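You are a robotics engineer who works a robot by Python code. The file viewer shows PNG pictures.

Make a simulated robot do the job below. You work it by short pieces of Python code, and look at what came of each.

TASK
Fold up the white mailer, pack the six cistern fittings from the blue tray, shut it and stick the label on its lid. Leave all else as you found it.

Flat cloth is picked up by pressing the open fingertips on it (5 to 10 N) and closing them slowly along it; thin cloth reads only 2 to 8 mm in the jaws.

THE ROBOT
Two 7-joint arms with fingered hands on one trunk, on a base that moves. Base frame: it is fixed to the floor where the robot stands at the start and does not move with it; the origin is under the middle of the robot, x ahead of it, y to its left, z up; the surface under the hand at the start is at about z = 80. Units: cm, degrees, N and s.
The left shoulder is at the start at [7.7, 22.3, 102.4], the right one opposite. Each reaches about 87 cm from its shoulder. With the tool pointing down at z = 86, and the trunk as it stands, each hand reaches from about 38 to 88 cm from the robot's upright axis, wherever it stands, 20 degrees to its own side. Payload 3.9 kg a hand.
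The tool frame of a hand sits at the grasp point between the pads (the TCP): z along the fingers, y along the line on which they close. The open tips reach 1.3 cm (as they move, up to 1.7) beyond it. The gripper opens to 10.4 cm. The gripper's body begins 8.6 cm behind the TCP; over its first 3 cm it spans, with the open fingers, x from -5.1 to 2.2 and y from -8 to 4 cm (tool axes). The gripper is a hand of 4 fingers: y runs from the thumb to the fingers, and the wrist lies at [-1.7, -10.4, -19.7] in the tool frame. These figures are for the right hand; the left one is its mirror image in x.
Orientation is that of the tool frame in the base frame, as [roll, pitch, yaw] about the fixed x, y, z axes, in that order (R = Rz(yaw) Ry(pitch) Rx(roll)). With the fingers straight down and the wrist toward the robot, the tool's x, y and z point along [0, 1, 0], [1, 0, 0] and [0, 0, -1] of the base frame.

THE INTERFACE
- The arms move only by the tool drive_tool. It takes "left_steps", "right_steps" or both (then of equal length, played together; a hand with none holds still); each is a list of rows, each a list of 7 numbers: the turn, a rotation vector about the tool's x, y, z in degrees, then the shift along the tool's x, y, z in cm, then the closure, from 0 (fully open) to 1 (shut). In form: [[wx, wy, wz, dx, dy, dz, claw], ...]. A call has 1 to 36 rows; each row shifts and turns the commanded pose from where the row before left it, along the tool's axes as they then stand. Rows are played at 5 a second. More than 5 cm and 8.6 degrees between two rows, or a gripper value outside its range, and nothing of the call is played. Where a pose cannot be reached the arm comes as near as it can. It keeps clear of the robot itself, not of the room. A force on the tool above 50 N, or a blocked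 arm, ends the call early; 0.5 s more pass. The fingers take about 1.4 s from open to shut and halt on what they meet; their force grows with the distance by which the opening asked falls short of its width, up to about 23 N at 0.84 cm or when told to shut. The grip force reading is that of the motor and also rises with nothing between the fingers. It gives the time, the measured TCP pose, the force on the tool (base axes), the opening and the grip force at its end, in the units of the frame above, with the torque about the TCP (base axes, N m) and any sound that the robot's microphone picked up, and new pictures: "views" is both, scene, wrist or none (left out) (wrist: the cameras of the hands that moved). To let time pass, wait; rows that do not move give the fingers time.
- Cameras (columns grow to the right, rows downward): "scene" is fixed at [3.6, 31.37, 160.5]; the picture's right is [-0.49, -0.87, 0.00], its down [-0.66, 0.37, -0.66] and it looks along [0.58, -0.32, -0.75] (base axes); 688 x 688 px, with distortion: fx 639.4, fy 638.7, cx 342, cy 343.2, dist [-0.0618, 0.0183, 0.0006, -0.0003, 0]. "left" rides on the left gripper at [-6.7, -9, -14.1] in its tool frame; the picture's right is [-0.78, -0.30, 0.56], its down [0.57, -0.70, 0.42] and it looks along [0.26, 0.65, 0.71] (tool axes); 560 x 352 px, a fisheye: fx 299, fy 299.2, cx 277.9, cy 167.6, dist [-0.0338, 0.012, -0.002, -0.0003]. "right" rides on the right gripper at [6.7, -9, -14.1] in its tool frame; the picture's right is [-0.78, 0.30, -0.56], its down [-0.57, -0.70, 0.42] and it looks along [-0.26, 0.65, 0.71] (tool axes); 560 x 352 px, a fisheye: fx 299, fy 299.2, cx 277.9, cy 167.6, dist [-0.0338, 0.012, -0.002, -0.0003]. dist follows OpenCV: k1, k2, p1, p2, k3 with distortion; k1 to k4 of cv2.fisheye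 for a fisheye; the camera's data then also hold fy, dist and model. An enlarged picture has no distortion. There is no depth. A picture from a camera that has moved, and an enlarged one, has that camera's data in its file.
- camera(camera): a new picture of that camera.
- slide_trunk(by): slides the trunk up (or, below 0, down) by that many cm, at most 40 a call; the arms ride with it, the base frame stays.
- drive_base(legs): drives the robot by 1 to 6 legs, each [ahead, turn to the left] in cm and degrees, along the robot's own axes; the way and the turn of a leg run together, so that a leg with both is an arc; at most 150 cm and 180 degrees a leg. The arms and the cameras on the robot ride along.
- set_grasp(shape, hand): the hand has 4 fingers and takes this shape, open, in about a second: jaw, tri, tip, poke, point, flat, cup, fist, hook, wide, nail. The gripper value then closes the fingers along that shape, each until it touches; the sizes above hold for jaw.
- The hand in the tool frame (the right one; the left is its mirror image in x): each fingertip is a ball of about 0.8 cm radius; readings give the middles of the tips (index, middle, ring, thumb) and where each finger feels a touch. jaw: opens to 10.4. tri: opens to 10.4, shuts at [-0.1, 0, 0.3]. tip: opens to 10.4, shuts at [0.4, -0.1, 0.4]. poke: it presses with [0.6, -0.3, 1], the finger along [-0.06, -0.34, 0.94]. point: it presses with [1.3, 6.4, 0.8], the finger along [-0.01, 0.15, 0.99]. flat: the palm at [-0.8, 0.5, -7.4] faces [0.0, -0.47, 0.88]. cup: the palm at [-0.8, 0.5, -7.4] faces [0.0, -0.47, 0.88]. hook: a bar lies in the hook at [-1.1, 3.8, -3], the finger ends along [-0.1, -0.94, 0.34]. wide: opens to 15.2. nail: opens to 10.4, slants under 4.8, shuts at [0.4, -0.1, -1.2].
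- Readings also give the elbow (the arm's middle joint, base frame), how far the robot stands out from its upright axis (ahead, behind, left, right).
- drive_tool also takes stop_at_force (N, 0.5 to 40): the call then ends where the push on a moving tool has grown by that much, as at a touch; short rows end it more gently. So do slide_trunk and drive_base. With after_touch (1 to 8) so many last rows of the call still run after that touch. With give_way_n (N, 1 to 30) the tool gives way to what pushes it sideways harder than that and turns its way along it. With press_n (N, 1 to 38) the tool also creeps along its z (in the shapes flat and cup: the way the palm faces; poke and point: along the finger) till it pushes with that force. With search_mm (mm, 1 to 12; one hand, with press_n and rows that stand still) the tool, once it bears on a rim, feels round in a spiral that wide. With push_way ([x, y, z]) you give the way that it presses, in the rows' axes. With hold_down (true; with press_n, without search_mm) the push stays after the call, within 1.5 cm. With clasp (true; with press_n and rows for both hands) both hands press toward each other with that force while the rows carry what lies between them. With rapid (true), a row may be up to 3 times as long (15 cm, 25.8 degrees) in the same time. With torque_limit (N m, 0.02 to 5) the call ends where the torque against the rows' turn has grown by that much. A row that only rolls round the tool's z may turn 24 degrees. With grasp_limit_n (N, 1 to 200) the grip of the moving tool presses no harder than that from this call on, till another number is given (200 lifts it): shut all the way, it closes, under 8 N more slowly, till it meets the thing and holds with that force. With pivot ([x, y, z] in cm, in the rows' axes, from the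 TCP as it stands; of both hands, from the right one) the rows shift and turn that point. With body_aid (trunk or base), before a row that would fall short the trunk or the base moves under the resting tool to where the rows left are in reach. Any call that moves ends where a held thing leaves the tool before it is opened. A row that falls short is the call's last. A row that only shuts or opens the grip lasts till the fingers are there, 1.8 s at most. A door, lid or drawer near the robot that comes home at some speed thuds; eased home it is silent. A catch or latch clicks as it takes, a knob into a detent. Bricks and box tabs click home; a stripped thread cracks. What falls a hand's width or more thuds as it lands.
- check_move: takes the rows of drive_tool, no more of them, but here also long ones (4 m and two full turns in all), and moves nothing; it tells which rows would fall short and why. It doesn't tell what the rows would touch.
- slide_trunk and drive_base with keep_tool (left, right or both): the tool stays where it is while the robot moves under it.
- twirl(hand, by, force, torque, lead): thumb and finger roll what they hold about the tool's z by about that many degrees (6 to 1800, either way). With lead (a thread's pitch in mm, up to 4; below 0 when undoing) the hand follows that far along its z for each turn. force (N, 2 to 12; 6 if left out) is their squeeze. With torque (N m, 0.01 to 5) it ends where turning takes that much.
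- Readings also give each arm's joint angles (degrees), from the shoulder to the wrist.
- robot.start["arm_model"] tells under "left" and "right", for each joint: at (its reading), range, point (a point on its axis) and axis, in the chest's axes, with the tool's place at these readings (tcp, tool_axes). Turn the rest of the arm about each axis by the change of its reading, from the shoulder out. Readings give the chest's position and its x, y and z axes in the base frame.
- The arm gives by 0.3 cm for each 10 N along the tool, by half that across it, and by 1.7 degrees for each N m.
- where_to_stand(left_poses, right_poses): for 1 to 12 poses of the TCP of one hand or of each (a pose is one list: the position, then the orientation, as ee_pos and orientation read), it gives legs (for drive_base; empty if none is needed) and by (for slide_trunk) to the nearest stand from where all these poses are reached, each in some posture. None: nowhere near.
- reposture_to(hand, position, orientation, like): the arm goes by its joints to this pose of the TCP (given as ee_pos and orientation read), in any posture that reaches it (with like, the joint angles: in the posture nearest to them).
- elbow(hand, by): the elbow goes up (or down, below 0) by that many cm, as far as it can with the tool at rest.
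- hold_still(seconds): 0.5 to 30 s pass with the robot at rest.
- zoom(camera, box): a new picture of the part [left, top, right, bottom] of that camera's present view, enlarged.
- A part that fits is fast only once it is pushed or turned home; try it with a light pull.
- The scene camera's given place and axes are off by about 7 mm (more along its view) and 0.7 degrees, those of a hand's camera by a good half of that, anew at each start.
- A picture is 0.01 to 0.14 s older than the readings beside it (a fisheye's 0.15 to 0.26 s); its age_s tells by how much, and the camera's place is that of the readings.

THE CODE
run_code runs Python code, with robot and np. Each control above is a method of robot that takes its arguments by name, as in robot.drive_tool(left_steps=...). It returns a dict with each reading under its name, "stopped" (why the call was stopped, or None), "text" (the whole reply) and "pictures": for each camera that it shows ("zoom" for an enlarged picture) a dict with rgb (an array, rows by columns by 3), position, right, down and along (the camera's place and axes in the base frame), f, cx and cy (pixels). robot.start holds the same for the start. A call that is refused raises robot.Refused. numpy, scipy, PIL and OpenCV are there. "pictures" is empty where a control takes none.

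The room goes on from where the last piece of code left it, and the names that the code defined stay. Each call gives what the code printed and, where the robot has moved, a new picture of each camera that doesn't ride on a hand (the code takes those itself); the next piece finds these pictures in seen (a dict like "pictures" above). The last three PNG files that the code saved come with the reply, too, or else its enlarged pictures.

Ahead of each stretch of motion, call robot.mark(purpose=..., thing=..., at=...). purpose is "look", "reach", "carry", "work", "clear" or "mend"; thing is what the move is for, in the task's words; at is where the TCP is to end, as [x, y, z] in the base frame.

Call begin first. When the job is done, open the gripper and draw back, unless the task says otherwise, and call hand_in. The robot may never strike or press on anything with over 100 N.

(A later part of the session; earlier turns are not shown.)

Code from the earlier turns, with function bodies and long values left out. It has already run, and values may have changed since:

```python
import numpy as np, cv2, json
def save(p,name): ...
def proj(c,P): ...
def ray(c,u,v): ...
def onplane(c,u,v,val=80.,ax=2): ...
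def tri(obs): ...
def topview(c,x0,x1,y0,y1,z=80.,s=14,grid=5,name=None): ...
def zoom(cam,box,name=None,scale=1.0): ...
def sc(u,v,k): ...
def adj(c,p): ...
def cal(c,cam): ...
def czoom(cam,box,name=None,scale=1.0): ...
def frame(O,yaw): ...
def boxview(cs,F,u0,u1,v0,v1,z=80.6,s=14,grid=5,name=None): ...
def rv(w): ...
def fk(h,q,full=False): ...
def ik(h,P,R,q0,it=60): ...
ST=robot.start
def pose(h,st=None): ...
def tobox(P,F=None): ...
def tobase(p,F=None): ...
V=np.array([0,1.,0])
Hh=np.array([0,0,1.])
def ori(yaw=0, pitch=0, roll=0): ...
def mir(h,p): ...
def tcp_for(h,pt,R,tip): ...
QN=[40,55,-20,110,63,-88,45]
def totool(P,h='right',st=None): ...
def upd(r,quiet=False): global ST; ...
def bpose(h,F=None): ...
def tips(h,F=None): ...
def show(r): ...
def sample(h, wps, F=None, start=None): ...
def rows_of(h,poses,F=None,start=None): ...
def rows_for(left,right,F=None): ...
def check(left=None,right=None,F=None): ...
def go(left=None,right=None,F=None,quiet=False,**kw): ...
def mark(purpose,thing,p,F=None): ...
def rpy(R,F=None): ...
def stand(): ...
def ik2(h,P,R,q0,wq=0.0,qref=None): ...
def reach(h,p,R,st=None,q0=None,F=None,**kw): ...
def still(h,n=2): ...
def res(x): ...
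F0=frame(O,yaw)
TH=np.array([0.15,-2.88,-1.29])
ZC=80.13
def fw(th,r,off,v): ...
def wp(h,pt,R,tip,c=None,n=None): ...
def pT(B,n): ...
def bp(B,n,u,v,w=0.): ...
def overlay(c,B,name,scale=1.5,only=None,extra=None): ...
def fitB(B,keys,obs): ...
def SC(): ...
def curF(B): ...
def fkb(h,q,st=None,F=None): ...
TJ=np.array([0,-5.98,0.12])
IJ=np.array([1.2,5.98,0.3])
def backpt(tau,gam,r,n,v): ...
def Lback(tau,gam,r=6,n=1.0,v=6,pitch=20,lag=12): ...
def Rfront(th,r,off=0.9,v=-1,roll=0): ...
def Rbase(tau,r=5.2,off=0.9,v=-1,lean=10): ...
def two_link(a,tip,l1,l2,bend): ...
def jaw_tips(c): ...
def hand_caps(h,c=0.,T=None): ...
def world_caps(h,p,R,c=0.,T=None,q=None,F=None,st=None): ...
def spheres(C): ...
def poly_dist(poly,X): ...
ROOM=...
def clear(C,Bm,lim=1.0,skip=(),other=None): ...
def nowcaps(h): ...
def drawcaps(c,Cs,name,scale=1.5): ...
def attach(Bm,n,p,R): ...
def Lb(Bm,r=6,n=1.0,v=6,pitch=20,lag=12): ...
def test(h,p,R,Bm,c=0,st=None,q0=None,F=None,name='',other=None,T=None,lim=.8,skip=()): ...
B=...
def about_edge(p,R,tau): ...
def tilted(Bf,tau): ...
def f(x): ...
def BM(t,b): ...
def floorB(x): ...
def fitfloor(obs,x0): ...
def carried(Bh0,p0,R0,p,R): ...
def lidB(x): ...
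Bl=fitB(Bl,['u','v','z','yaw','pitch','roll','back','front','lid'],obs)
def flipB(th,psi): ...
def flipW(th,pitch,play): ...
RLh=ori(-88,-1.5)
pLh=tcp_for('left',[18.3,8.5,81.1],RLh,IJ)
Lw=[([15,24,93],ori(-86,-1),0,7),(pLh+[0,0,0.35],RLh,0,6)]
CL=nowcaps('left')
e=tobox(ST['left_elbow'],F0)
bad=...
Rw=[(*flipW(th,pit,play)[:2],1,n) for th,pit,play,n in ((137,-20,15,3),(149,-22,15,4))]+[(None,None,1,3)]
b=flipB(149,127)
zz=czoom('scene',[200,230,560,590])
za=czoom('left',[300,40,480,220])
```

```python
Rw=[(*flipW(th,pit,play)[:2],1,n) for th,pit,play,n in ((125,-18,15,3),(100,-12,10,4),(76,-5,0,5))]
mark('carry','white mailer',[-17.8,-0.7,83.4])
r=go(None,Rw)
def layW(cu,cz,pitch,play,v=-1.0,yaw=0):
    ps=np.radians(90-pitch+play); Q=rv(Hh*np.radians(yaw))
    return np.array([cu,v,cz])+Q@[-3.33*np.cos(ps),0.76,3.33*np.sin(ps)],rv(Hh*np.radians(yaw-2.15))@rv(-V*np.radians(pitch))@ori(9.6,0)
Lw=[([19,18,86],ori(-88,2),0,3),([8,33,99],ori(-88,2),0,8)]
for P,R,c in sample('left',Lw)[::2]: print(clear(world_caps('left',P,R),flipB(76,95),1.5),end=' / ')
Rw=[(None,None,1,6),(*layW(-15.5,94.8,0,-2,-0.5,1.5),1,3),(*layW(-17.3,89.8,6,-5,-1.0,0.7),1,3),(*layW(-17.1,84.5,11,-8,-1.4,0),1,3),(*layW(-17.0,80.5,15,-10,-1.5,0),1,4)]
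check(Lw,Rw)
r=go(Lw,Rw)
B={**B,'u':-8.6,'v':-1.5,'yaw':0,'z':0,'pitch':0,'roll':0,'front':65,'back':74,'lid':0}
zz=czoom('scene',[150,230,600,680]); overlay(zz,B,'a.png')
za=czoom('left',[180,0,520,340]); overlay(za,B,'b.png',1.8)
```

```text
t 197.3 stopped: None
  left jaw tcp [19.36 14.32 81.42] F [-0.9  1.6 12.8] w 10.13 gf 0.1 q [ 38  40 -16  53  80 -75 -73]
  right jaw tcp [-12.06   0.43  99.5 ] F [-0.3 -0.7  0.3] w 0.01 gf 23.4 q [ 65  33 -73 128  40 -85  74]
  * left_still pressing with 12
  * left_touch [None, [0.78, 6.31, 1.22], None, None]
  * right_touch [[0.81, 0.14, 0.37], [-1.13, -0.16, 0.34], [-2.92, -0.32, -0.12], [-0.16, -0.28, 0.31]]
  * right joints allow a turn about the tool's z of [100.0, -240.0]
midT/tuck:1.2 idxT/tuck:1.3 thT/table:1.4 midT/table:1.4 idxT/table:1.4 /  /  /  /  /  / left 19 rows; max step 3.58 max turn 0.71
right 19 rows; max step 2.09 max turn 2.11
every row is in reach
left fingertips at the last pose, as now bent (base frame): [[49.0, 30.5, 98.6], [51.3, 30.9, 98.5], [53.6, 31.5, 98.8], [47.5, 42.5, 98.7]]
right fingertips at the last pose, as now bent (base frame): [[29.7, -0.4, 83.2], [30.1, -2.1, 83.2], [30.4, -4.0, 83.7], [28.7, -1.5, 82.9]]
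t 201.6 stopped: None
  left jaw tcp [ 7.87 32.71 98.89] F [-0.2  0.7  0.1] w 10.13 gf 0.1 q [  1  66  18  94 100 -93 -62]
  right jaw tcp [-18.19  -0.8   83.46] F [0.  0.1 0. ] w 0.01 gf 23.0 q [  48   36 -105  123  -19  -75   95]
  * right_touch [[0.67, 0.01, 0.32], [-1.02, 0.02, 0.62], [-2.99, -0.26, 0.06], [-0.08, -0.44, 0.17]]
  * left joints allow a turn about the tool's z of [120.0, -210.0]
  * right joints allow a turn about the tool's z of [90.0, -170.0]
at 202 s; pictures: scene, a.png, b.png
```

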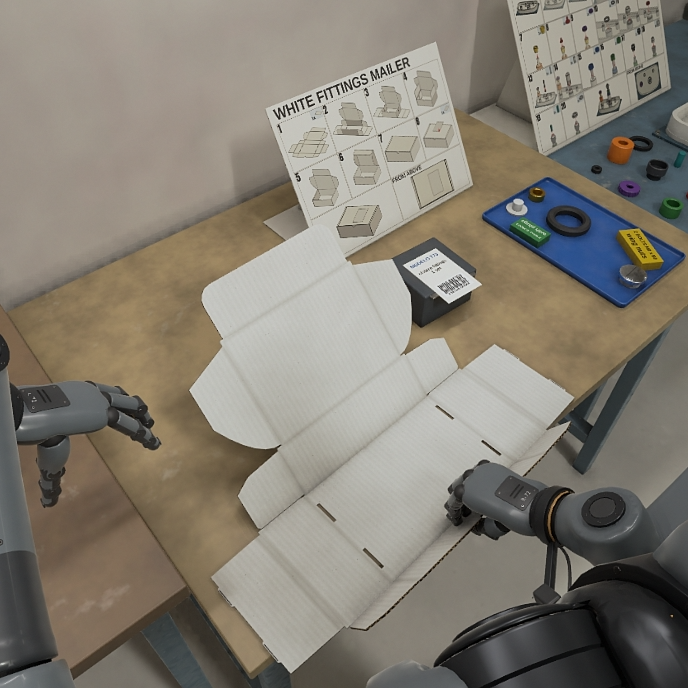

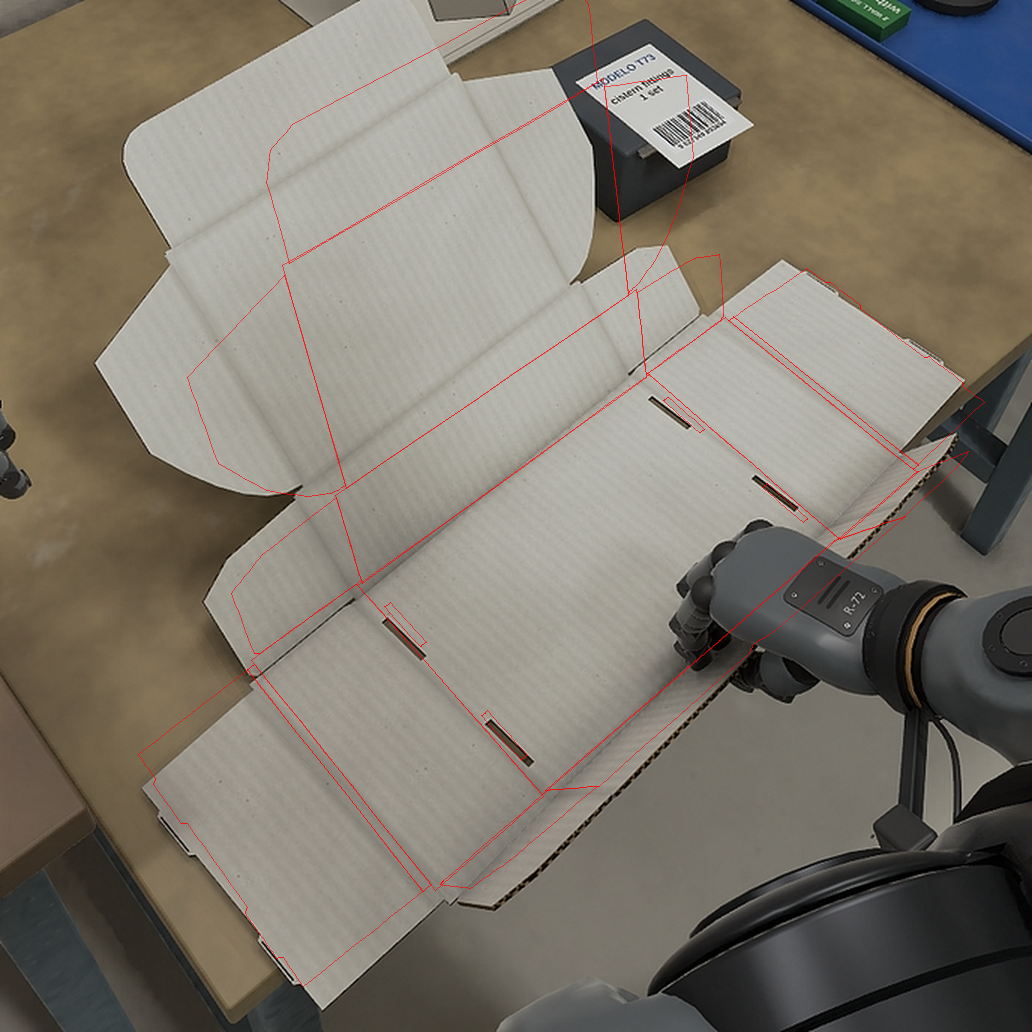

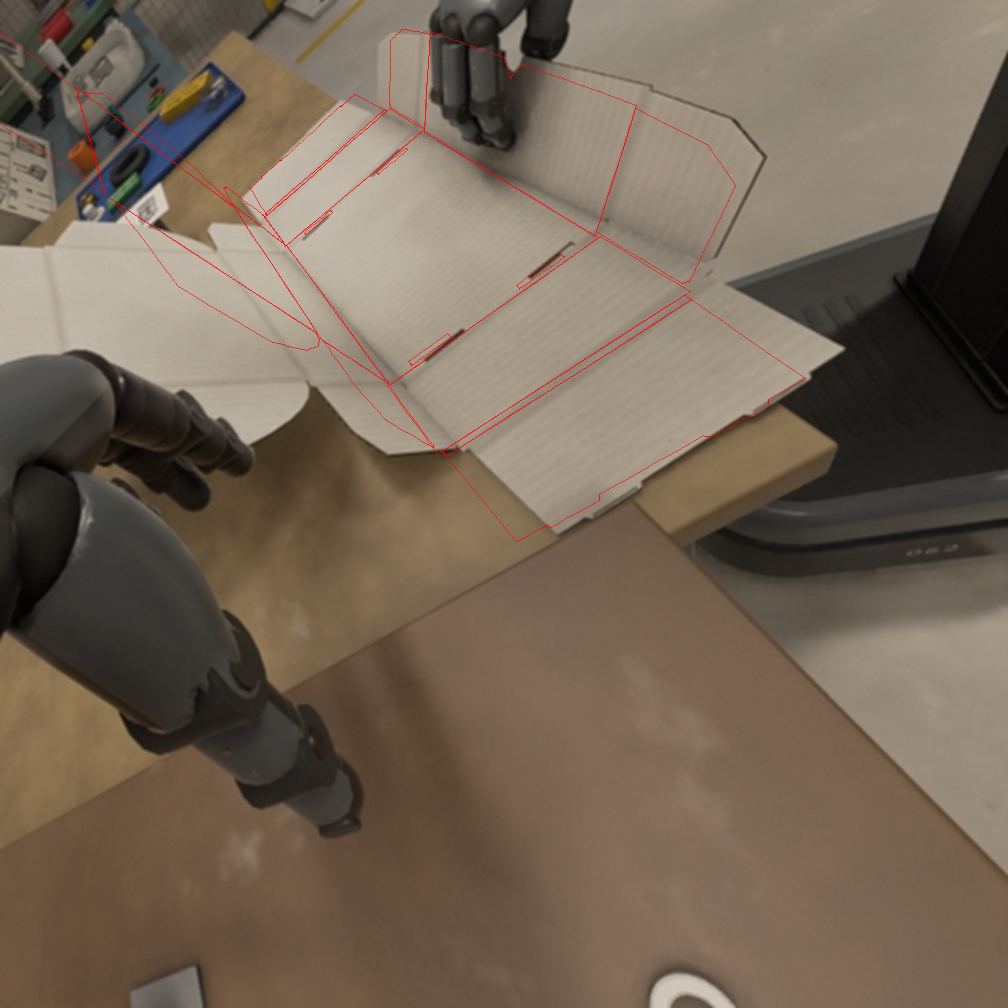

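```python
obs=[(zz,1.5,'dustL',29.6,18.6,95,363),(zz,1.5,'lid',32.7,11.72,166,253),(zz,1.5,'lid',32.7,-11.72,457,73),(zz,1.5,'ebL',14.4,20.45,203,601),(zz,1.5,'ebR',14.4,-20.45,667,245),(zz,1.5,'inL',7.88,28.93,142,790),(zz,1.5,'inL',-7.88,28.93,323,1009),(zz,1.5,'inR',7.88,-28.93,783,260),(zz,1.5,'inR',-7.88,-28.93,965,383),(zz,1.5,'efL',-14.5,20.45,496,909),
(za,1.8,'efL',-14.5,20.45,766,157),(za,1.8,'inL',-7.88,28.93,845,349),(za,1.8,'inL',7.88,28.93,556,533),(za,1.8,'ebL',14.4,20.45,388,454)]
B=fitB({**B,'back':48},['u','v','yaw','z','pitch','back','front','lid'],obs)
def A(p,R,Bm=None):
    Bm=Bm or B; Q=rv(Hh*np.radians(Bm['yaw'])); return np.array([Bm['u'],Bm['v'],0])+Q@np.asarray(p,float),Q@R
def Aw(h,pt,R,tip,c=None,n=None,Bm=None): return (*A(tcp_for(h,pt,R,tip),R,Bm),c,n)
x,y,hd,zc=stand()
for dd,dh,z_ in ((-9,25,113),(-11,28,113)):
    a=np.radians(hd+dh/2); st=(x+dd*np.cos(a),y+dd*np.sin(a),hd+dh,z_); print(np.round(tobox([st[0],st[1],0],F0)),st[2]-10.57)
    for h,n,w in [('left','hold',A([3,12,81.4],ori(-90,2))),('right','hold',A([0,-8,81.4],ori(90,2))),('right','fw0',A([-6,1,86],ori(0,15))),('right','earF',A([-11,-18,83],ori(10,0))),('right','earB',A([15,-19.5,84],ori(0,-15))),
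      ('left','earF',A([-11,18,83],ori(-10,0))),('left','earB',A([15,19.5,84],ori(0,-15))),
      ('left','under',Aw('left',[-7.5,26,79],ori(-55,40),IJ)),('right','under',Aw('right',[-7.5,-26,79],ori(55,40),IJ)),('left','roll',A([-1,11,88],ori(-90,44))),('right','roll',A([-1,-11,88],ori(90,44))),('right','H15',Aw('right',[-2.3,-11,88],ori(90,30),IJ))]:
        q,ep,er=reach(h,w[0],w[1],st,QN,F0); print('  ',h,n,np.round(q).astype(int),round(ep,2),round(er,2))
```

```text
{'u': -8.66, 'v': -1.02, 'yaw': 3.43, 'z': 0.35, 'pitch': 1.26, 'back': 47.45, 'front': 59.95, 'lid': -0.72} res [0.4 0.2 0.2 1.1 0.3 1.4 2.1 0.9 0.3 0.  0.9 0.3 1.9 1.3]
[-62.   7.   0.] 2.5705573341484733
   left hold [ 52  42 -54  95  89 -62 -39] 0.0 0.0
   right hold [ 37  61 -40 102 102 -69 -57] 0.0 0.0
   right fw0 [ -5  12 -38 133 -24 -79  34] 0.0 0.01
   right earF [-36 107  -1 140  25 -31  75] 0.0 0.0
   right earB [ 50  51 -43  77  58 -73  29] 0.0 0.0
   left earF [ -3  14 -41 135 -11 -93  31] 0.01 0.01
   left earB [ 66  38 -66  79  57 -73  56] 0.0 0.0
   left under [ -5  77 -48 114  23  28  20] 0.0 0.0
   right under [-11  41  23  84 118 -81 -88] 0.0 0.0
   left roll [ 22  30 -17 101 107 -66 -63] 0.0 0.0
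   right roll [ 20  45  -2  85 126 -89 -76] 0.0 0.0
   right H15 [ 22  55 -10  84 124 -88 -79] 0.0 0.0
[-64.   7.   0.] 5.570557334148475
   left hold [ 57  35 -56  86  92 -63 -43] 0.0 0.0
   right hold [ 36  62 -37  99 103 -70 -59] 0.0 0.0
   right fw0 [ -2  19 -35 133 -20 -80  40] 0.0 0.0
   right earF [-38  99   3 139  32 -36  65] 0.0 0.0
   right earB [ 50  52 -42  74  59 -73  27] 0.0 0.0
   left earF [  5  17 -43 131  -5 -92  35] 0.0 0.0
   left earB [ 73  30 -71  67  62 -69  52] 0.0 0.0
   left under [ 17  79 -68 112  37  28  13] 0.0 0.0
   right under [-10  40  26  81 117 -82 -88] 0.0 0.0
   left roll [ 29  27 -21  93 108 -67 -65] 0.0 0.0
   right roll [ 20  46   0  81 126 -90 -77] 0.0 0.0
   right H15 [ 22  56  -8  80 124 -89 -81] 0.0 0.0
at 202 s; pictures: none, as the robot has not moved
```

```python
print(IJ,TJ,TH,ROOM)
c=SC(); overlay(c,B,'s.png',1.5)
```

```text
[1.2  5.98 0.3 ] [ 0.   -5.98  0.12] [ 0.15 -2.88 -1.29] {'table': ([-14.95, -83, 76.5], [61, 31, 80.03]), 'neigh': ([-4.8, 31.4, 84], [70, 120, 88.1]), 'disp': ([11.2, -35.2, 80], [22.8, -22.8, 87.3]), 'label': ([7.6, -33.6, 87.1], [20, -23.4, 87.6]), 'board': ([33.4, -62, 80], [55, -19, 110]), 'fixt': ([20, 41, 88], [27, 70, 92.5])}
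at 202 s; pictures: s.png
```

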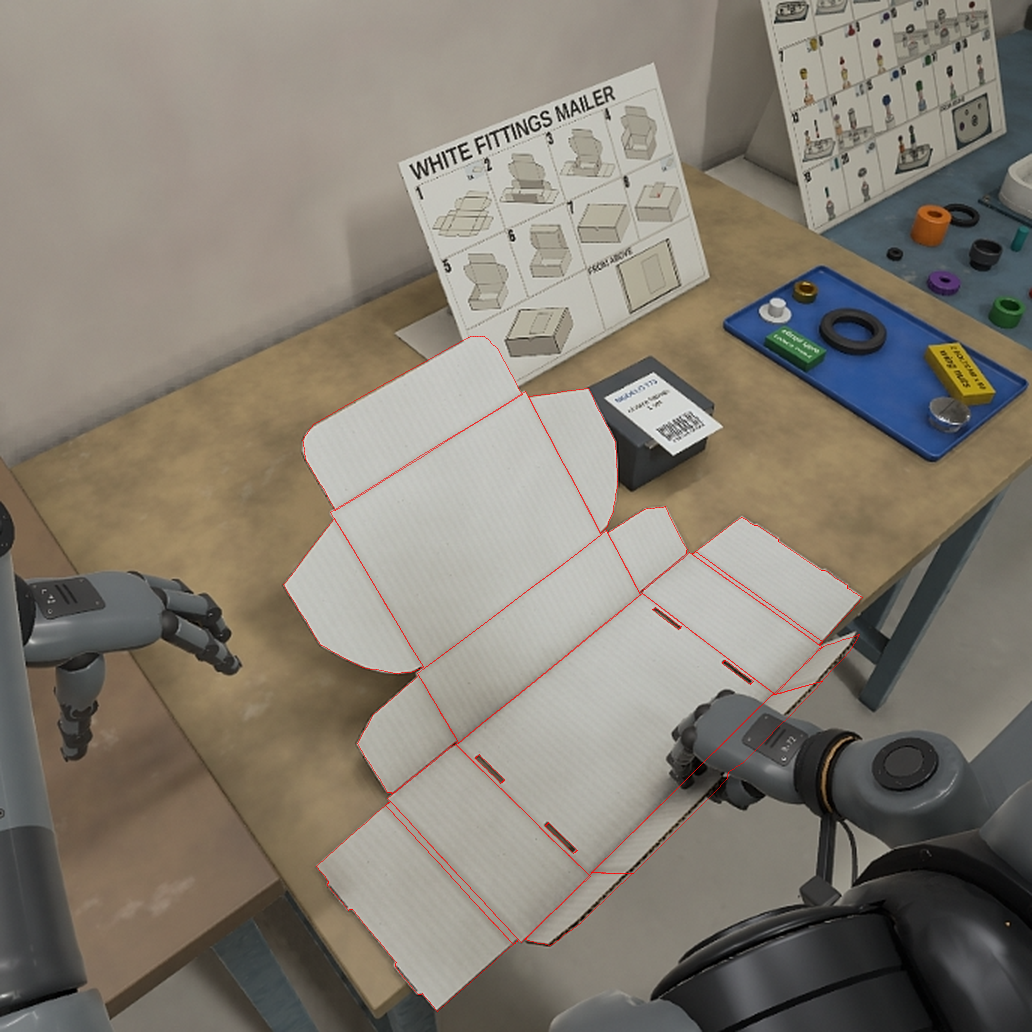

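```python
c=czoom('scene',[262,35,482,255],'board.png',1.6)
c=czoom('scene',[475,165,688,315],'tray.png',1.5)
print(ST['text'] if 'text' in ST else '')
```

```text
time_s: 201.6
left_ee_pos: [48.73, 36.51, 98.89]
left_orientation: [179.7, 0.6, 12.6]
left_force: [-0.3, 0.7, 0.1]
left_torque: [-0.01, 0.0, 0.01]
left_grip_width: 10.13
left_finger_force: 0.1
left_shape: jaw
left_fingertips: [[-1.21, 5.91, 0.28], [1.16, 5.91, 0.39], [3.54, 6.08, -0.06], [0.01, -6.09, 0.13]]
left_joint angles: [1.1, 65.6, 17.8, 94.1, 100.2, -93.3, -61.8]
left_elbow: [13.86, 44.31, 111.43]
right_ee_pos: [29.26, -1.21, 83.46]
right_orientation: [165.3, 2.6, 108.0]
right_force: [0.0, 0.1, 0.0]
right_torque: [0.07, -0.14, 0.0]
right_grip_width: 0.01
right_finger_force: 23.0
right_shape: jaw
right_fingertips: [[0.75, 0.39, 0.22], [-1.02, 0.5, 0.38], [-3.06, 0.31, -0.12], [-0.02, -0.94, 0.38]]
right_touch: [[0.67, 0.01, 0.32], [-1.02, 0.02, 0.62], [-2.99, -0.26, 0.06], [-0.08, -0.44, 0.17]]
right_joint angles: [47.7, 35.8, -105.2, 122.8, -18.7, -74.8, 94.8]
right_elbow: [15.04, -40.62, 106.7]
left joints allow a turn about the tool's z of: [120.0, -210.0]
right joints allow a turn about the tool's z of: [90.0, -170.0]
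trunk travel left (down, up): [-68.2, 25.8]
robot x, y, heading: [-6.25, -1.22, -11.9]
stands out: [53.1, 23.9, 63.5, 41.4]
chest position: [-6.44, -1.41, 122.94]
chest axes: [[0.9786, -0.2055, 0.0], [0.2055, 0.9786, -0.0001], [0.0001, 0.0001, 1.0]]
at 202 s; pictures: board.png, tray.png
```

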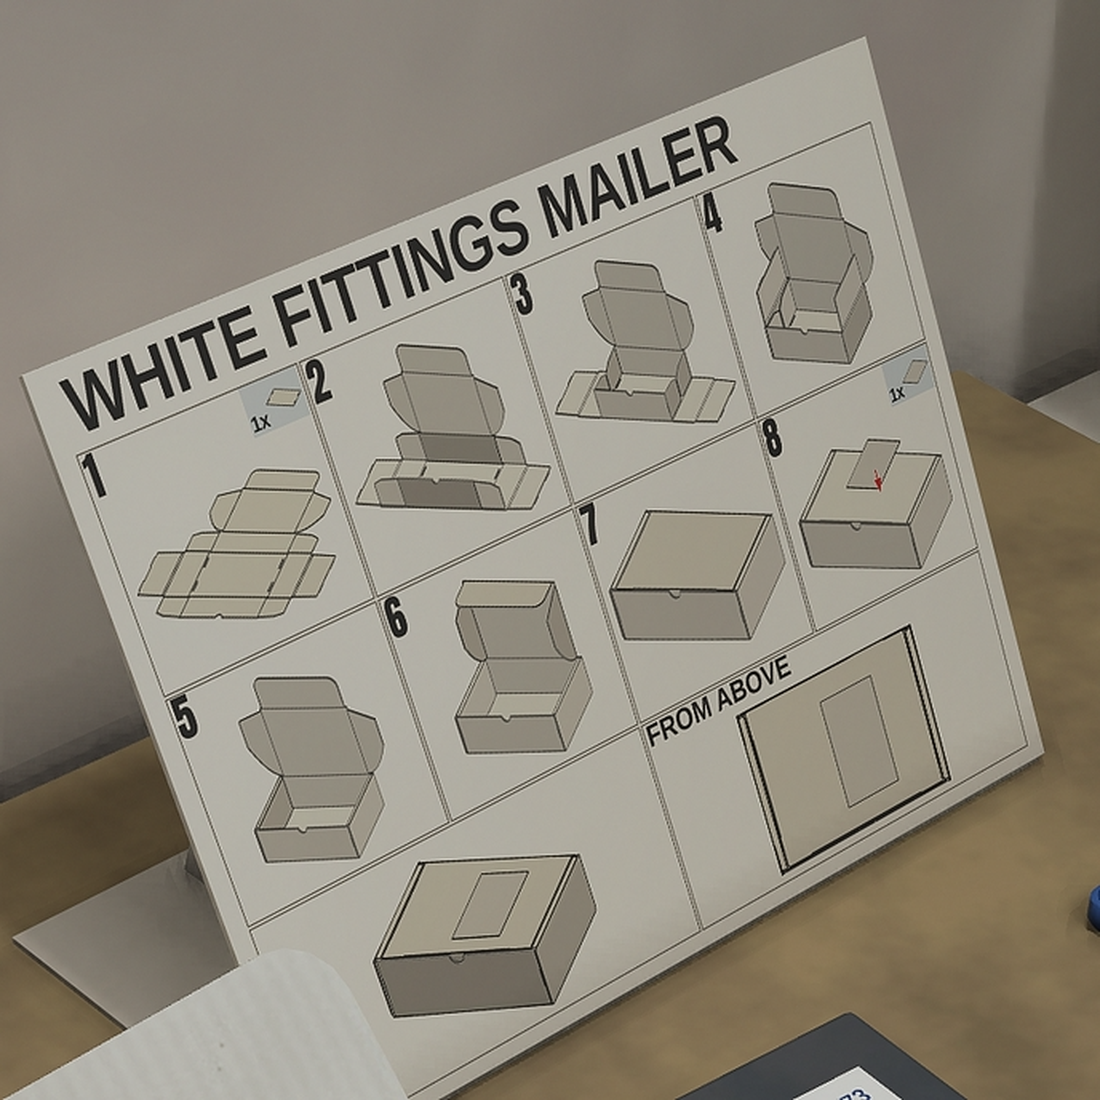

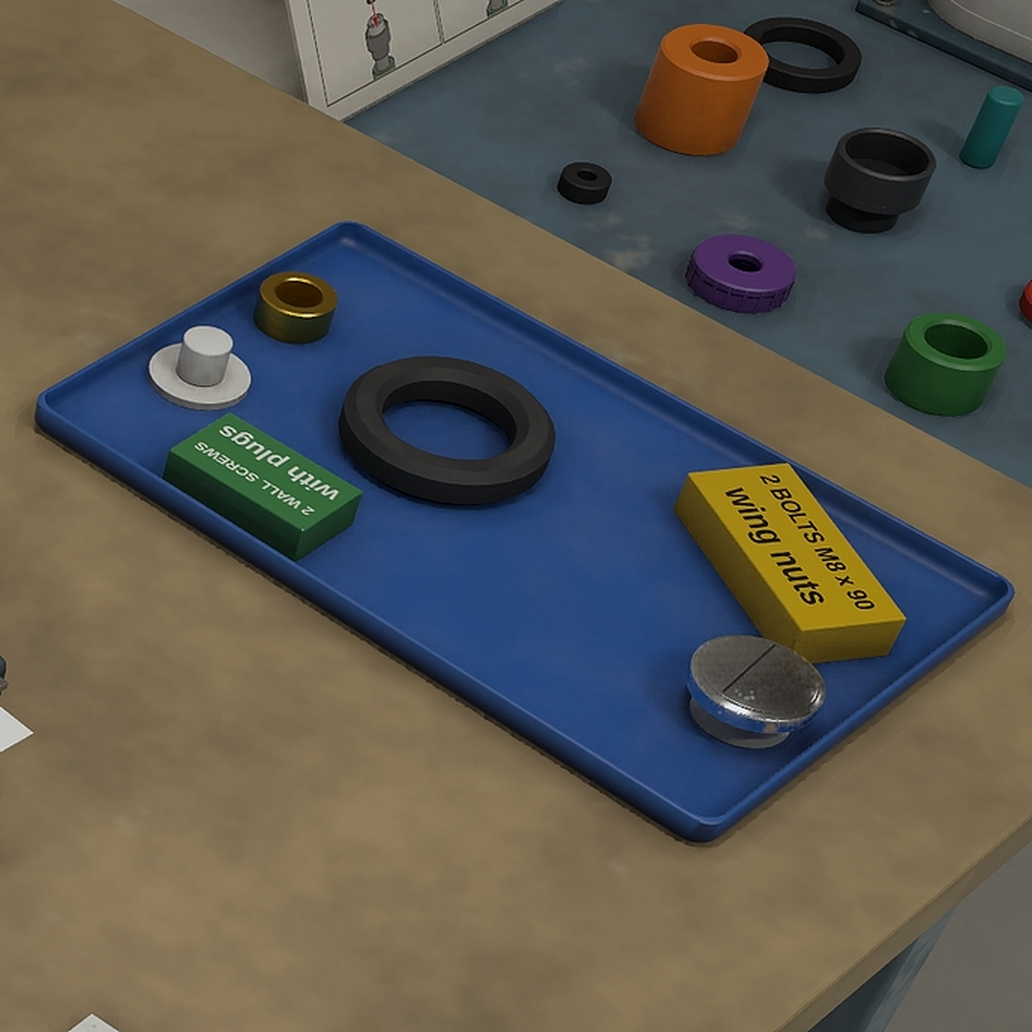

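```python
def ptest(h,wps,Bm=None,st=None,q0=None,start=None,lim=.8,skip=(),every=1,other=None,Bs=None,T=None,verbose=True):
    P=sample(h,wps,F0,start); q=np.array(ST[h+'_joint angles'] if q0 is None else q0,float)
    for i,(p,R,c) in enumerate(P):
        q1,ep,er=reach(h,p,R,st,q,F0,qref=q,wq=0.002); dq=np.abs(q1-q).max(); q=q1
        if i%every==0 or i==len(P)-1:
            C=world_caps(h,p,R,c,T,q,F0,st); b=Bs(i) if Bs else (Bm or B)
            if verbose: print(i,np.round(p,1),np.round(q).astype(int),f'dq{dq:.0f}','' if ep<.1 and er<.5 else f'SHORT {ep:.1f} {er:.1f}','|',clear(C,b,lim,skip,other))
    return q,P
HL=A([3,12,81.35],ori(-90,2)); print(HL[0])
Lw=[(HL[0]+[0.5,9,13],ori(-87,2),0,6),(HL[0]+[0,0.5,4.5],HL[1],0,5),(HL[0]+[0,0,1.0],HL[1],0,3)]
q,P=ptest('left',Lw,lim=3,other=nowcaps('right'))
check(left=Lw)
```

```text
[-6.38093031 11.13830626 81.35      ]
0 [ 6.2 31.5 98.5] [ -7  75  15  98 110 -82 -62] dq11  | 
1 [ 3.6 29.5 97.9] [-15  76  19 106 111 -78 -59] dq8  | 
2 [ 0.4 27.2 97.2] [-21  73  23 115 108 -75 -55] dq9  | 
3 [-2.6 24.7 96.3] [-26  69  24 123 104 -73 -51] dq8  | 
4 [-4.9 22.3 95.4] [-28  68  23 130 100 -70 -47] dq6  | 
5 [-5.9 20.1 94.4] [-28  68  19 132  97 -66 -44] dq4  | 
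6 [-6.1 18.1 93. ] [-25  70  13 133  94 -62 -41] dq6  | 
7 [-6.2 15.9 91.2] [-21  71   5 133  90 -58 -38] dq8  | 
8 [-6.3 13.9 89.3] [-16  68  -3 132  84 -57 -36] dq8  | 
9 [-6.4 12.4 87.4] [-13  65  -8 131  79 -57 -34] dq6  | 
10 [-6.4 11.6 85.8] [-12  62 -11 129  75 -57 -35] dq3  | 
11 [-6.4 11.4 84.4] [-11  60 -13 128  73 -57 -36] dq2  | thT/sideL:2.7 idxT/base:2.9 midT/base:2.9
12 [-6.4 11.2 83.1] [-11  58 -15 126  72 -56 -37] dq2  | thT/sideL:1.4 idxT/base:1.6 midT/base:1.6 thT/table:1.9 midT/table:2.1 ringT/base:2.1 idxT/table:2.1 ringT/table:2.5 ringT/back:2.6 thT/inL:3.0
13 [-6.4 11.1 82.4] [-10  57 -16 125  71 -56 -37] dq1  | thT/sideL:0.6 idxT/base:0.9 midT/base:0.9 thT/table:1.1 midT/table:1.3 ringT/base:1.3 idxT/table:1.4 ringT/table:1.7 ringT/back:2.1 thT/inL:2.7 th2/sideL:2.8 idx2/base:2.8 mid2/base:2.9
left 14 rows; max step 4.01 max turn 0.46
every row is in reach
left fingertips at the last pose, as now bent (base frame): [[39.0, 6.8, 82.2], [41.3, 7.3, 82.1], [43.6, 7.8, 82.5], [37.3, 18.7, 82.0]]
at 202 s; pictures: scene
```

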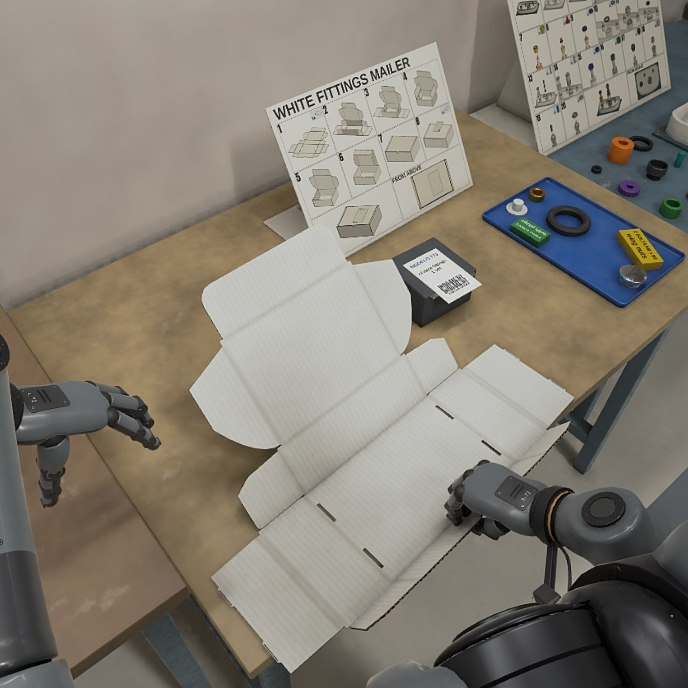

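```python
mark('reach','white mailer: hold the base down',HL[0])
r=go(left=Lw)
r=upd(robot.drive_base(legs=[[-11,28]],keep_tool='both'))
print(bpose('left')[0],bpose('right')[0])
```

```text
t 204.8 stopped: None
  left jaw tcp [-6.26 11.25 82.36] F [ 0.5 -0.3  0.1] w 10.13 gf 0.0 q [-12  49 -11 125  68 -64 -40]
  right jaw tcp [-18.22  -0.8   83.49] F [ 0.8 -0.2  0.4] w 0.01 gf 22.9 q [  48   36 -105  123  -19  -75   95]
  * right_touch [[0.64, -0.03, 0.26], [-1.04, -0.03, 0.58], [-2.93, -0.28, 0.13], [-0.05, -0.38, 0.28]]
  * left joints allow a turn about the tool's z of [180.0, -110.0]
t 209.5 stopped: None
  left jaw tcp [-6.49 10.73 82.3 ] F [ 0.2 -0.3  0.1] w 10.13 gf 0.2 q [ 42  18 -39  74  71 -72 -55]
  right jaw tcp [-18.48  -1.31  83.46] F [0.2 1.  1.2] w 0.01 gf 22.8 q [ 43  63 -97 127 -17 -72 108]
  * right_touch [[0.66, 0.08, 0.27], [-1.0, 0.0, 0.63], [-2.93, -0.33, 0.12], [-0.1, -0.38, 0.16]]
[-6.48675838 10.72718091 82.3       ] [-18.47824825  -1.30699836  83.46      ]
at 210 s; pictures: scene
```

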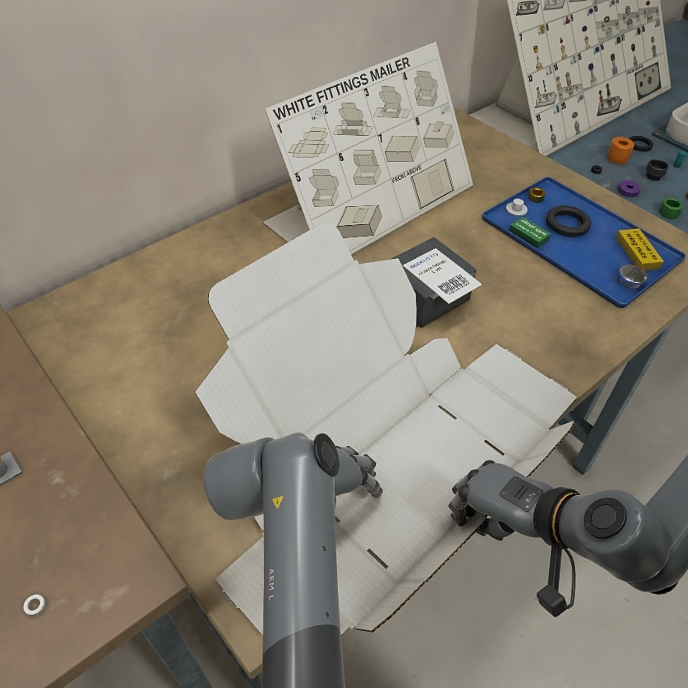

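```python
print(stand())
r=upd(robot.slide_trunk(by=-10,keep_tool='both'))
mark('work','white mailer: hold the base down',HL[0])
r=upd(robot.drive_tool(left_steps=still('left',4),press_n=16,hold_down=True))
print(stand(), tobox([stand()[0],stand()[1],0],F0))
c=czoom('scene',[170,210,600,640],'z.png',1.0); overlay(c,B,'z.png',1.6)
```

```text
(-17.39, -1.64, np.float64(15.498347404431), 122.85)
t 211.5 stopped: None
  left jaw tcp [-6.58 10.81 82.33] F [-0.4  0.4 -0.7] w 10.13 gf 0.1 q [ 46  22 -35  86  73 -80 -45]
  right jaw tcp [-18.48  -1.25  83.53] F [0.4 0.3 0.7] w 0.01 gf 23.1 q [ 49  72 -91 143  -5 -78 101]
  * right_touch [[0.77, -0.02, 0.32], [-1.0, 0.05, 0.64], [-2.92, -0.3, 0.06], [-0.12, -0.39, 0.11]]
t 212.8 stopped: None
  left jaw tcp [-6.56 10.74 81.26] F [-1.5  2.2 15.7] w 9.33 gf 0.0 q [ 45  22 -35  84  73 -79 -46]
  right jaw tcp [-18.59  -1.23  83.5 ] F [ 1.8 -0.6 -4.8] w 0.01 gf 23.0 q [ 49  72 -91 142  -5 -77 101]
  * left_mean force [-0.88, 1.11, 8.54]
  * left_still pressing with 16
  * left_touch [None, [0.75, 6.17, 1.19], None, [-0.15, -6.24, 0.69]]
  * right_mean force [1.01, -0.01, -2.23]
  * right_touch [[0.73, 0.05, 0.22], [-0.99, -0.02, 0.59], [-2.9, -0.34, 0.04], [-0.09, -0.35, 0.22]]
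  * left joints allow a turn about the tool's z of [60.0, -120.0]
(-17.63, -1.75, np.float64(15.480252257868116), 112.97) [-64.38367889   7.27096981   0.        ]
at 213 s; pictures: scene, z.png
```

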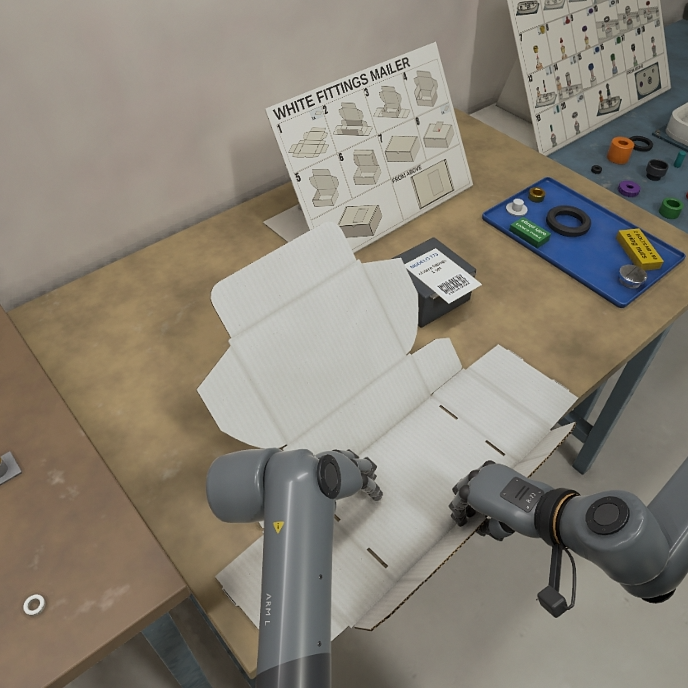

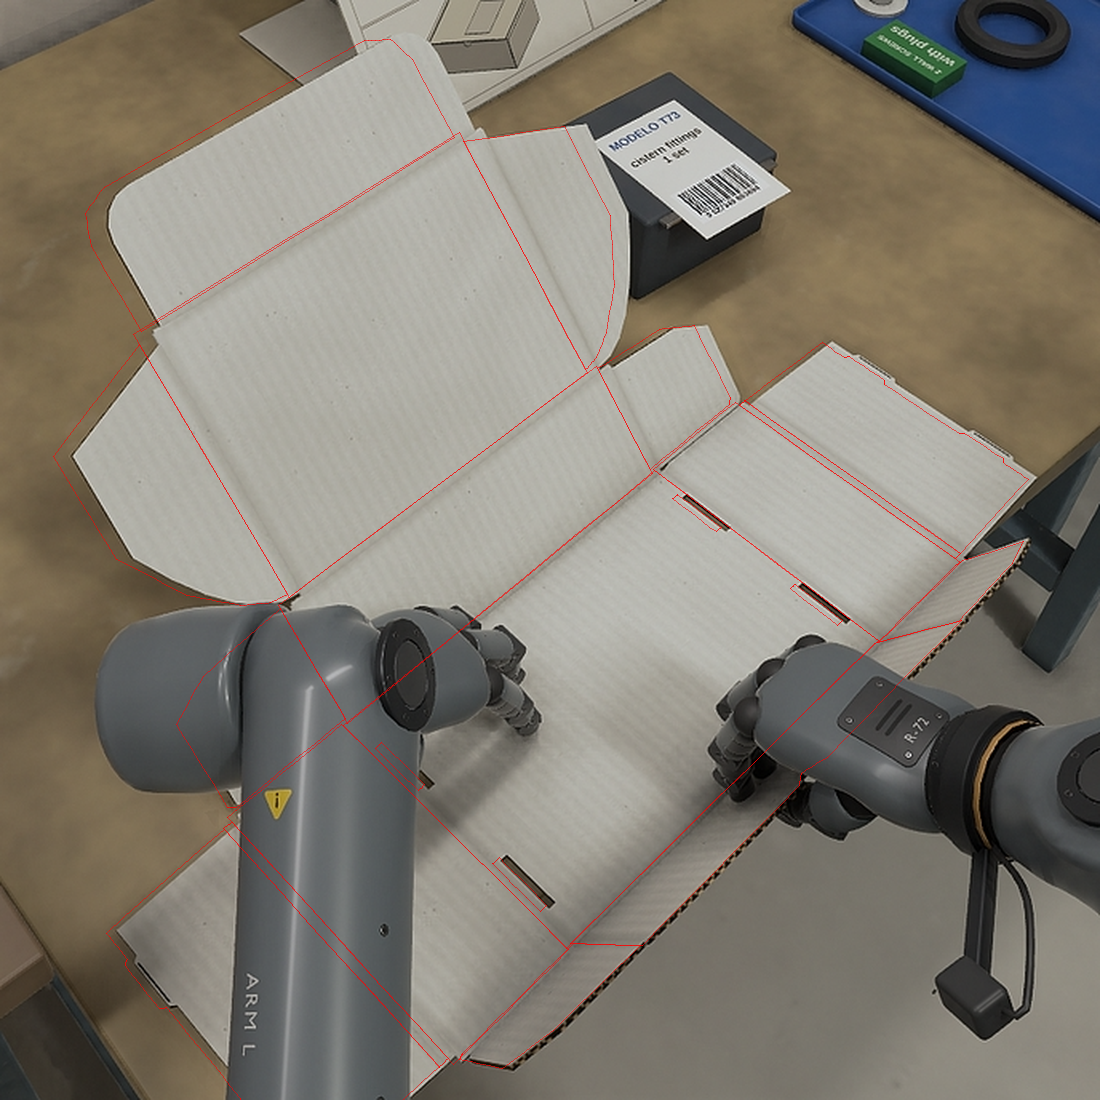

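```python
B['z']=0;B['pitch']=0
B=fitB(B,['u','v','yaw','back','front'],[(c,1.6,'inR',7.88,-28.93,831,341),(c,1.6,'inR',-7.88,-28.93,1036,480),(c,1.6,'inL',7.88,28.93,117,931),(c,1.6,'dustL',29.6,18.6,72,456),(c,1.6,'dustR',29.6,-18.6,586,124),(c,1.6,'efR',-14.5,-20.45,1029,540),(c,1.6,'efL',-14.5,20.45,514,1068)])
overlay(c,B,'z.png',1.6)
def toB(P,Bm=None):
    Bm=Bm or B; Q=rv(Hh*np.radians(Bm['yaw'])); return (np.asarray(P,float)-[Bm['u'],Bm['v'],0])@Q
print(toB(tips('right')),toB(tips('left')),toB(bpose('right')[0]))
for c_ in (0,.2,.4,.6,.8,1): print(c_,np.round(jaw_tips(c_),2).tolist())
```

```text
{'u': -8.87, 'v': -1.59, 'yaw': 3.47, 'back': 49.49, 'front': 62.2} res [0.7 1.2 1.2 0.9 0.7 1.6 1.2]
[[-9.17355979e+00  1.70600459e+00  8.33411113e+01]
 [-9.03906842e+00 -4.27517383e-02  8.33134819e+01]
 [-9.37292607e+00 -1.98997864e+00  8.38391686e+01]
 [-1.04797234e+01  8.62089111e-01  8.28899535e+01]] [[ 1.69111326  6.38052788 81.13911998]
 [ 4.08846792  6.22713242 81.11154316]
 [ 6.46302181  6.02393927 81.57630802]
 [ 3.15972494 18.30638245 81.02347946]] [-9.67498703  0.95505512 83.5       ]
0 [[1.2, 6.0, 0.35], [-1.12, 6.0, 0.4], [-3.5, 6.0, 0.0], [0.0, -6.03, 0.15]]
0.2 [[1.1, 4.96, 0.35], [-1.12, 4.96, 0.4], [-3.4, 4.96, 0.0], [0.0, -4.99, 0.18]]
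0.4 [[1.0, 3.92, 0.35], [-1.12, 3.92, 0.4], [-3.3, 3.92, 0.0], [0.0, -3.95, 0.21]]
0.6 [[0.9, 2.88, 0.35], [-1.12, 2.88, 0.4], [-3.2, 2.88, 0.0], [0.0, -2.91, 0.24]]
0.8 [[0.8, 1.84, 0.35], [-1.12, 1.84, 0.4], [-3.1, 1.84, 0.0], [0.0, -1.87, 0.27]]
1 [[0.7, 0.8, 0.35], [-1.12, 0.8, 0.4], [-3.0, 0.8, 0.0], [0.0, -0.83, 0.3]]
at 213 s; pictures: z.png
```

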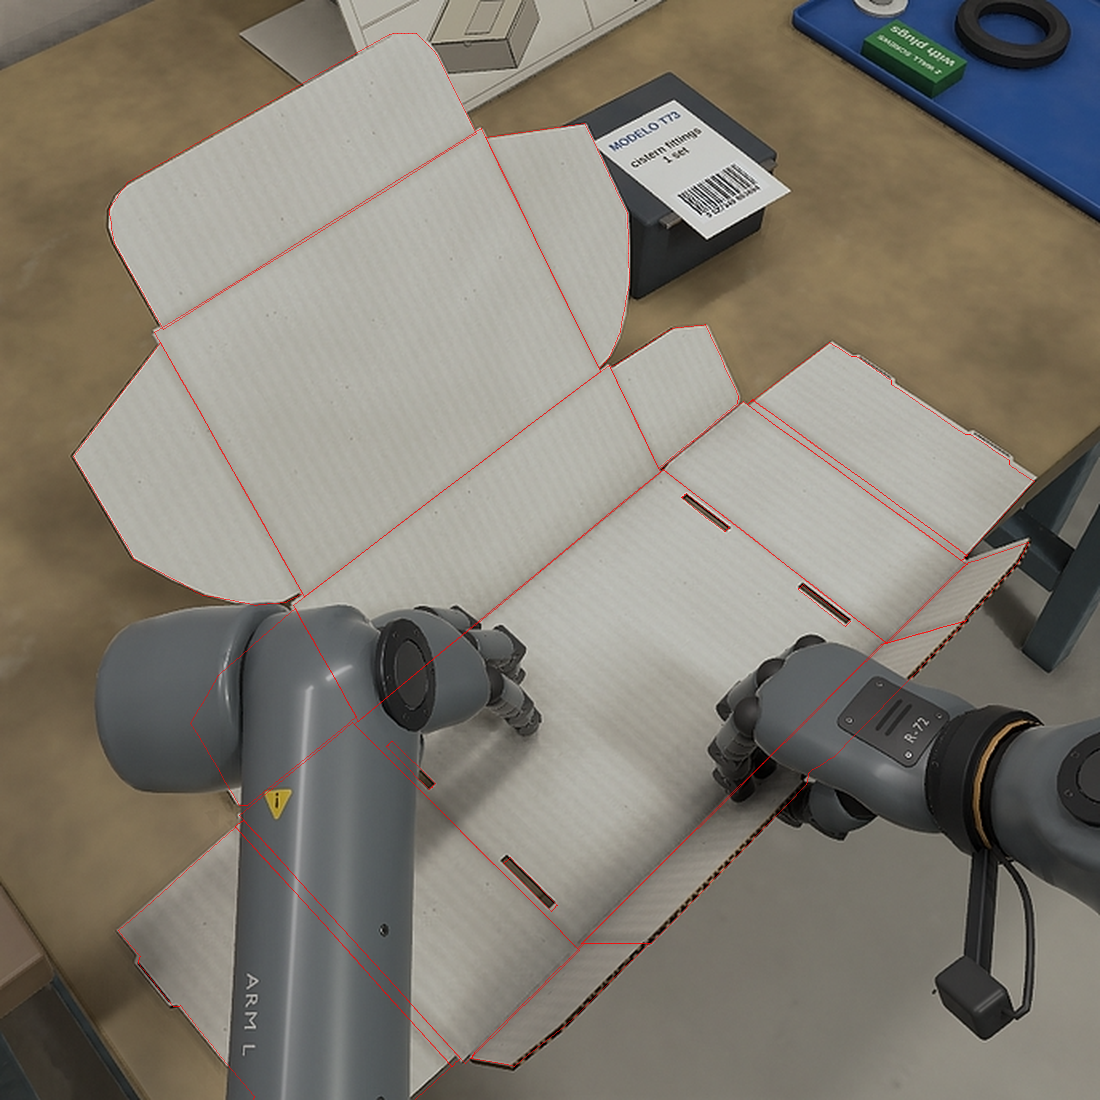

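```python
def earp(w,s,th,n,x,h):
    a=np.radians(th); k=-1 if w=='f' else 1
    return np.array([k*8.43,s*12.5,ZC])+h*np.array([k*np.cos(a),0,np.sin(a)])+n*np.array([-k*np.sin(a),0,np.cos(a)])+x*np.array([0,-s,0])
R15=ori(0,15)
W1=[Aw('right',[-14.6,-0.8,84.6],ori(2,15),TJ,0,6),
    Aw('right',fw(75,6.3,1.0,-2.5),R15,TJ,0,3),Aw('right',fw(95,6.3,.95,-2.5),R15,TJ,0,3),Aw('right',fw(118,6.3,.95,-2.5),R15,TJ,0,3),Aw('right',fw(140,6.3,.92,-2.5),R15,TJ,0,4)]
W2=[Aw('right',fw(115,6.3,1.0,-3.5),R15,TJ,0,2),Aw('right',fw(88,6.0,1.1,-7),ori(0,17,3),TJ,0,2),Aw('right',fw(70,4.5,1.6,-13.5),ori(0,20,6),TJ,0,3),Aw('right',earp('f',-1,74,-2.2,-5.3,2.6),ori(0,20,8),TJ,0,3)]
q,P=ptest('right',W1+W2,lim=1.5,other=nowcaps('left'),skip=('front',))
check(right=W1+W2)
```

```text
0 [-18.5  -1.4  83.8] [ 30  67 -72 142  -7 -78  89] dq19  | 
1 [-18.4  -1.5  84.2] [ 13  57 -55 141 -10 -79  74] dq17  | 
2 [-18.3  -1.8  84.7] [ -1  40 -43 140 -15 -78  56] dq18  | 
3 [-18.1  -2.1  85.2] [-12  17 -35 138 -22 -76  33] dq24  | 
4 [-17.9  -2.4  85.8] [-14   8 -32 138 -23 -75  25] dq8  | 
5 [-17.7  -2.7  86.3] [-14   6 -31 138 -23 -76  22] dq2  | 
6 [-16.8  -3.3  86.8] [-12   6 -29 138 -22 -77  22] dq2  | 
7 [-15.3  -4.1  87.3] [ -9   6 -27 136 -19 -78  22] dq3  | 
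8 [-14.   -4.4  87.6] [ -6   7 -25 135 -18 -79  23] dq3  | 
9 [-13.2  -4.4  87.9] [ -4   8 -25 134 -16 -80  24] dq2  | 
10 [-12.5  -4.3  88.1] [ -2   8 -24 133 -15 -80  24] dq2  | 
11 [-11.8  -4.3  88.2] [ -1   9 -24 132 -15 -80  25] dq2  | 
12 [-11.   -4.2  88.1] [  1  10 -23 130 -13 -80  26] dq2  | 
13 [-10.1  -4.2  88. ] [  2  11 -23 129 -12 -80  27] dq2  | 
14 [-9.3 -4.1 87.8] [  4  12 -23 127 -11 -79  28] dq1  | 
15 [-8.6 -4.1 87.5] [  5  14 -23 126 -10 -79  29] dq1  | 
16 [-7.9 -4.  87.1] [  6  15 -23 124  -9 -78  31] dq1  | 
17 [-7.4 -4.  86.7] [  6  16 -23 123  -9 -77  32] dq1  | 
18 [-7.2 -4.  86.5] [  7  17 -24 123  -8 -77  33] dq1  | 
19 [-8.1 -4.4 87.2] [  6  16 -23 125  -9 -78  31] dq2  | 
20 [-9.6 -5.1 87.9] [  3  14 -22 129  -9 -79  28] dq4  | 
21 [-11.2  -6.7  87.9] [ -2  13 -20 133  -9 -78  25] dq5  | 
22 [-12.5  -8.9  87.9] [ -7  11 -16 136  -6 -75  21] dq5  | 
23 [-13.2 -11.2  87.6] [-11  12 -12 139  -3 -71  19] dq4  | 
24 [-13.7 -13.6  86.8] [-15  15  -9 139   2 -66  19] dq5  | th2/efR:-0.1 thT/efR:-0.0
25 [-13.9 -15.7  86. ] [-19  21  -6 139   7 -61  22] dq6  | th2/efR:-1.0 thT/efR:-0.9 th1/efR:1.1
26 [-13.8 -17.5  85.3] [-21  30  -4 138  12 -56  28] dq9  | th2/efR:-1.1 thT/efR:-0.7 th1/efR:0.5
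27 [-13.6 -19.1  84.6] [-24  42  -4 136  14 -48  38] dq12  | th2/efR:-1.0 thT/efR:-0.5 th1/efR:-0.1
28 [-13.4 -20.   84.2] [-26  56  -5 134  11 -40  54] dq16  | th2/efR:-1.1 thT/efR:-0.4 th1/efR:-0.3
right 29 rows; max step 2.58 max turn 2.19
every row is in reach
right fingertips at the last pose, as now bent (base frame): [[37.9, -18.4, 84.2], [38.3, -20.1, 83.7], [38.4, -22.1, 83.9], [36.8, -19.3, 83.6]]
at 215 s; pictures: scene
```

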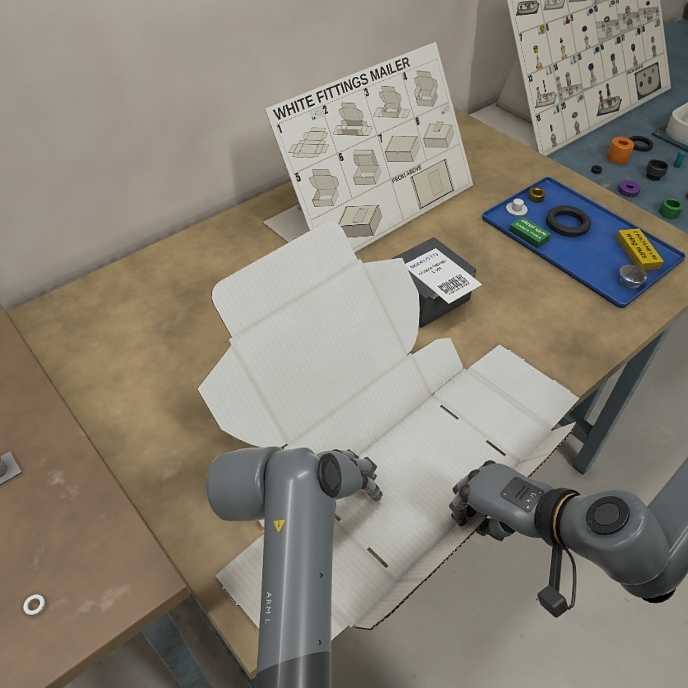

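```python
mark('work','white mailer: crease the front wall',W1[-1][0])
r=go(right=W1)
c1=czoom('scene',[170,210,600,640]); overlay(c1,{**B,'front':140},'z1.png',1.3)
if not r['stopped']:
    mark('reach','white mailer: right front ear',W2[-1][0])
    r=go(right=W2)
c=czoom('scene',[170,210,600,640]); overlay(c,{**B,'front':76},'z.png',1.6)
```

```text
t 219.4 stopped: None
  left jaw tcp [-6.53 10.65 81.29] F [ 1.5  0.5 13.9] w 9.11 gf 0.1 q [ 45  22 -36  84  72 -79 -46]
  right jaw tcp [-7.23 -4.07 86.64] F [-2.8 -0.3  1.7] w 9.63 gf 0.1 q [ 25  58 -47 128   9 -72  72]
  * left_still pressing with 16
  * left_touch [None, [0.8, 6.32, 1.18], None, [-0.43, -6.63, 0.82]]
  * right_touch [None, None, None, [0.07, -5.53, 0.6]]
  * right joints allow a turn about the tool's z of [60.0, -250.0]
t 222.9 stopped: None
  left jaw tcp [-6.54 10.65 81.33] F [ 1.2  2.2 15. ] w 9.12 gf 0.1 q [ 45  22 -35  85  73 -79 -46]
  right jaw tcp [-13.48 -19.97  84.23] F [-1.9 -0.7  1.3] w 10.0 gf 0.0 q [-28  80 -10 131  -5 -31  88]
  * left_still pressing with 16
  * left_touch [None, [0.99, 6.23, 1.3], None, [-0.36, -6.58, 0.78]]
  * right_touch [None, None, None, [0.52, -3.26, -4.03]]
  * right joints allow a turn about the tool's z of [90.0, -340.0]
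at 223 s; pictures: scene, z1.png, z.png
```

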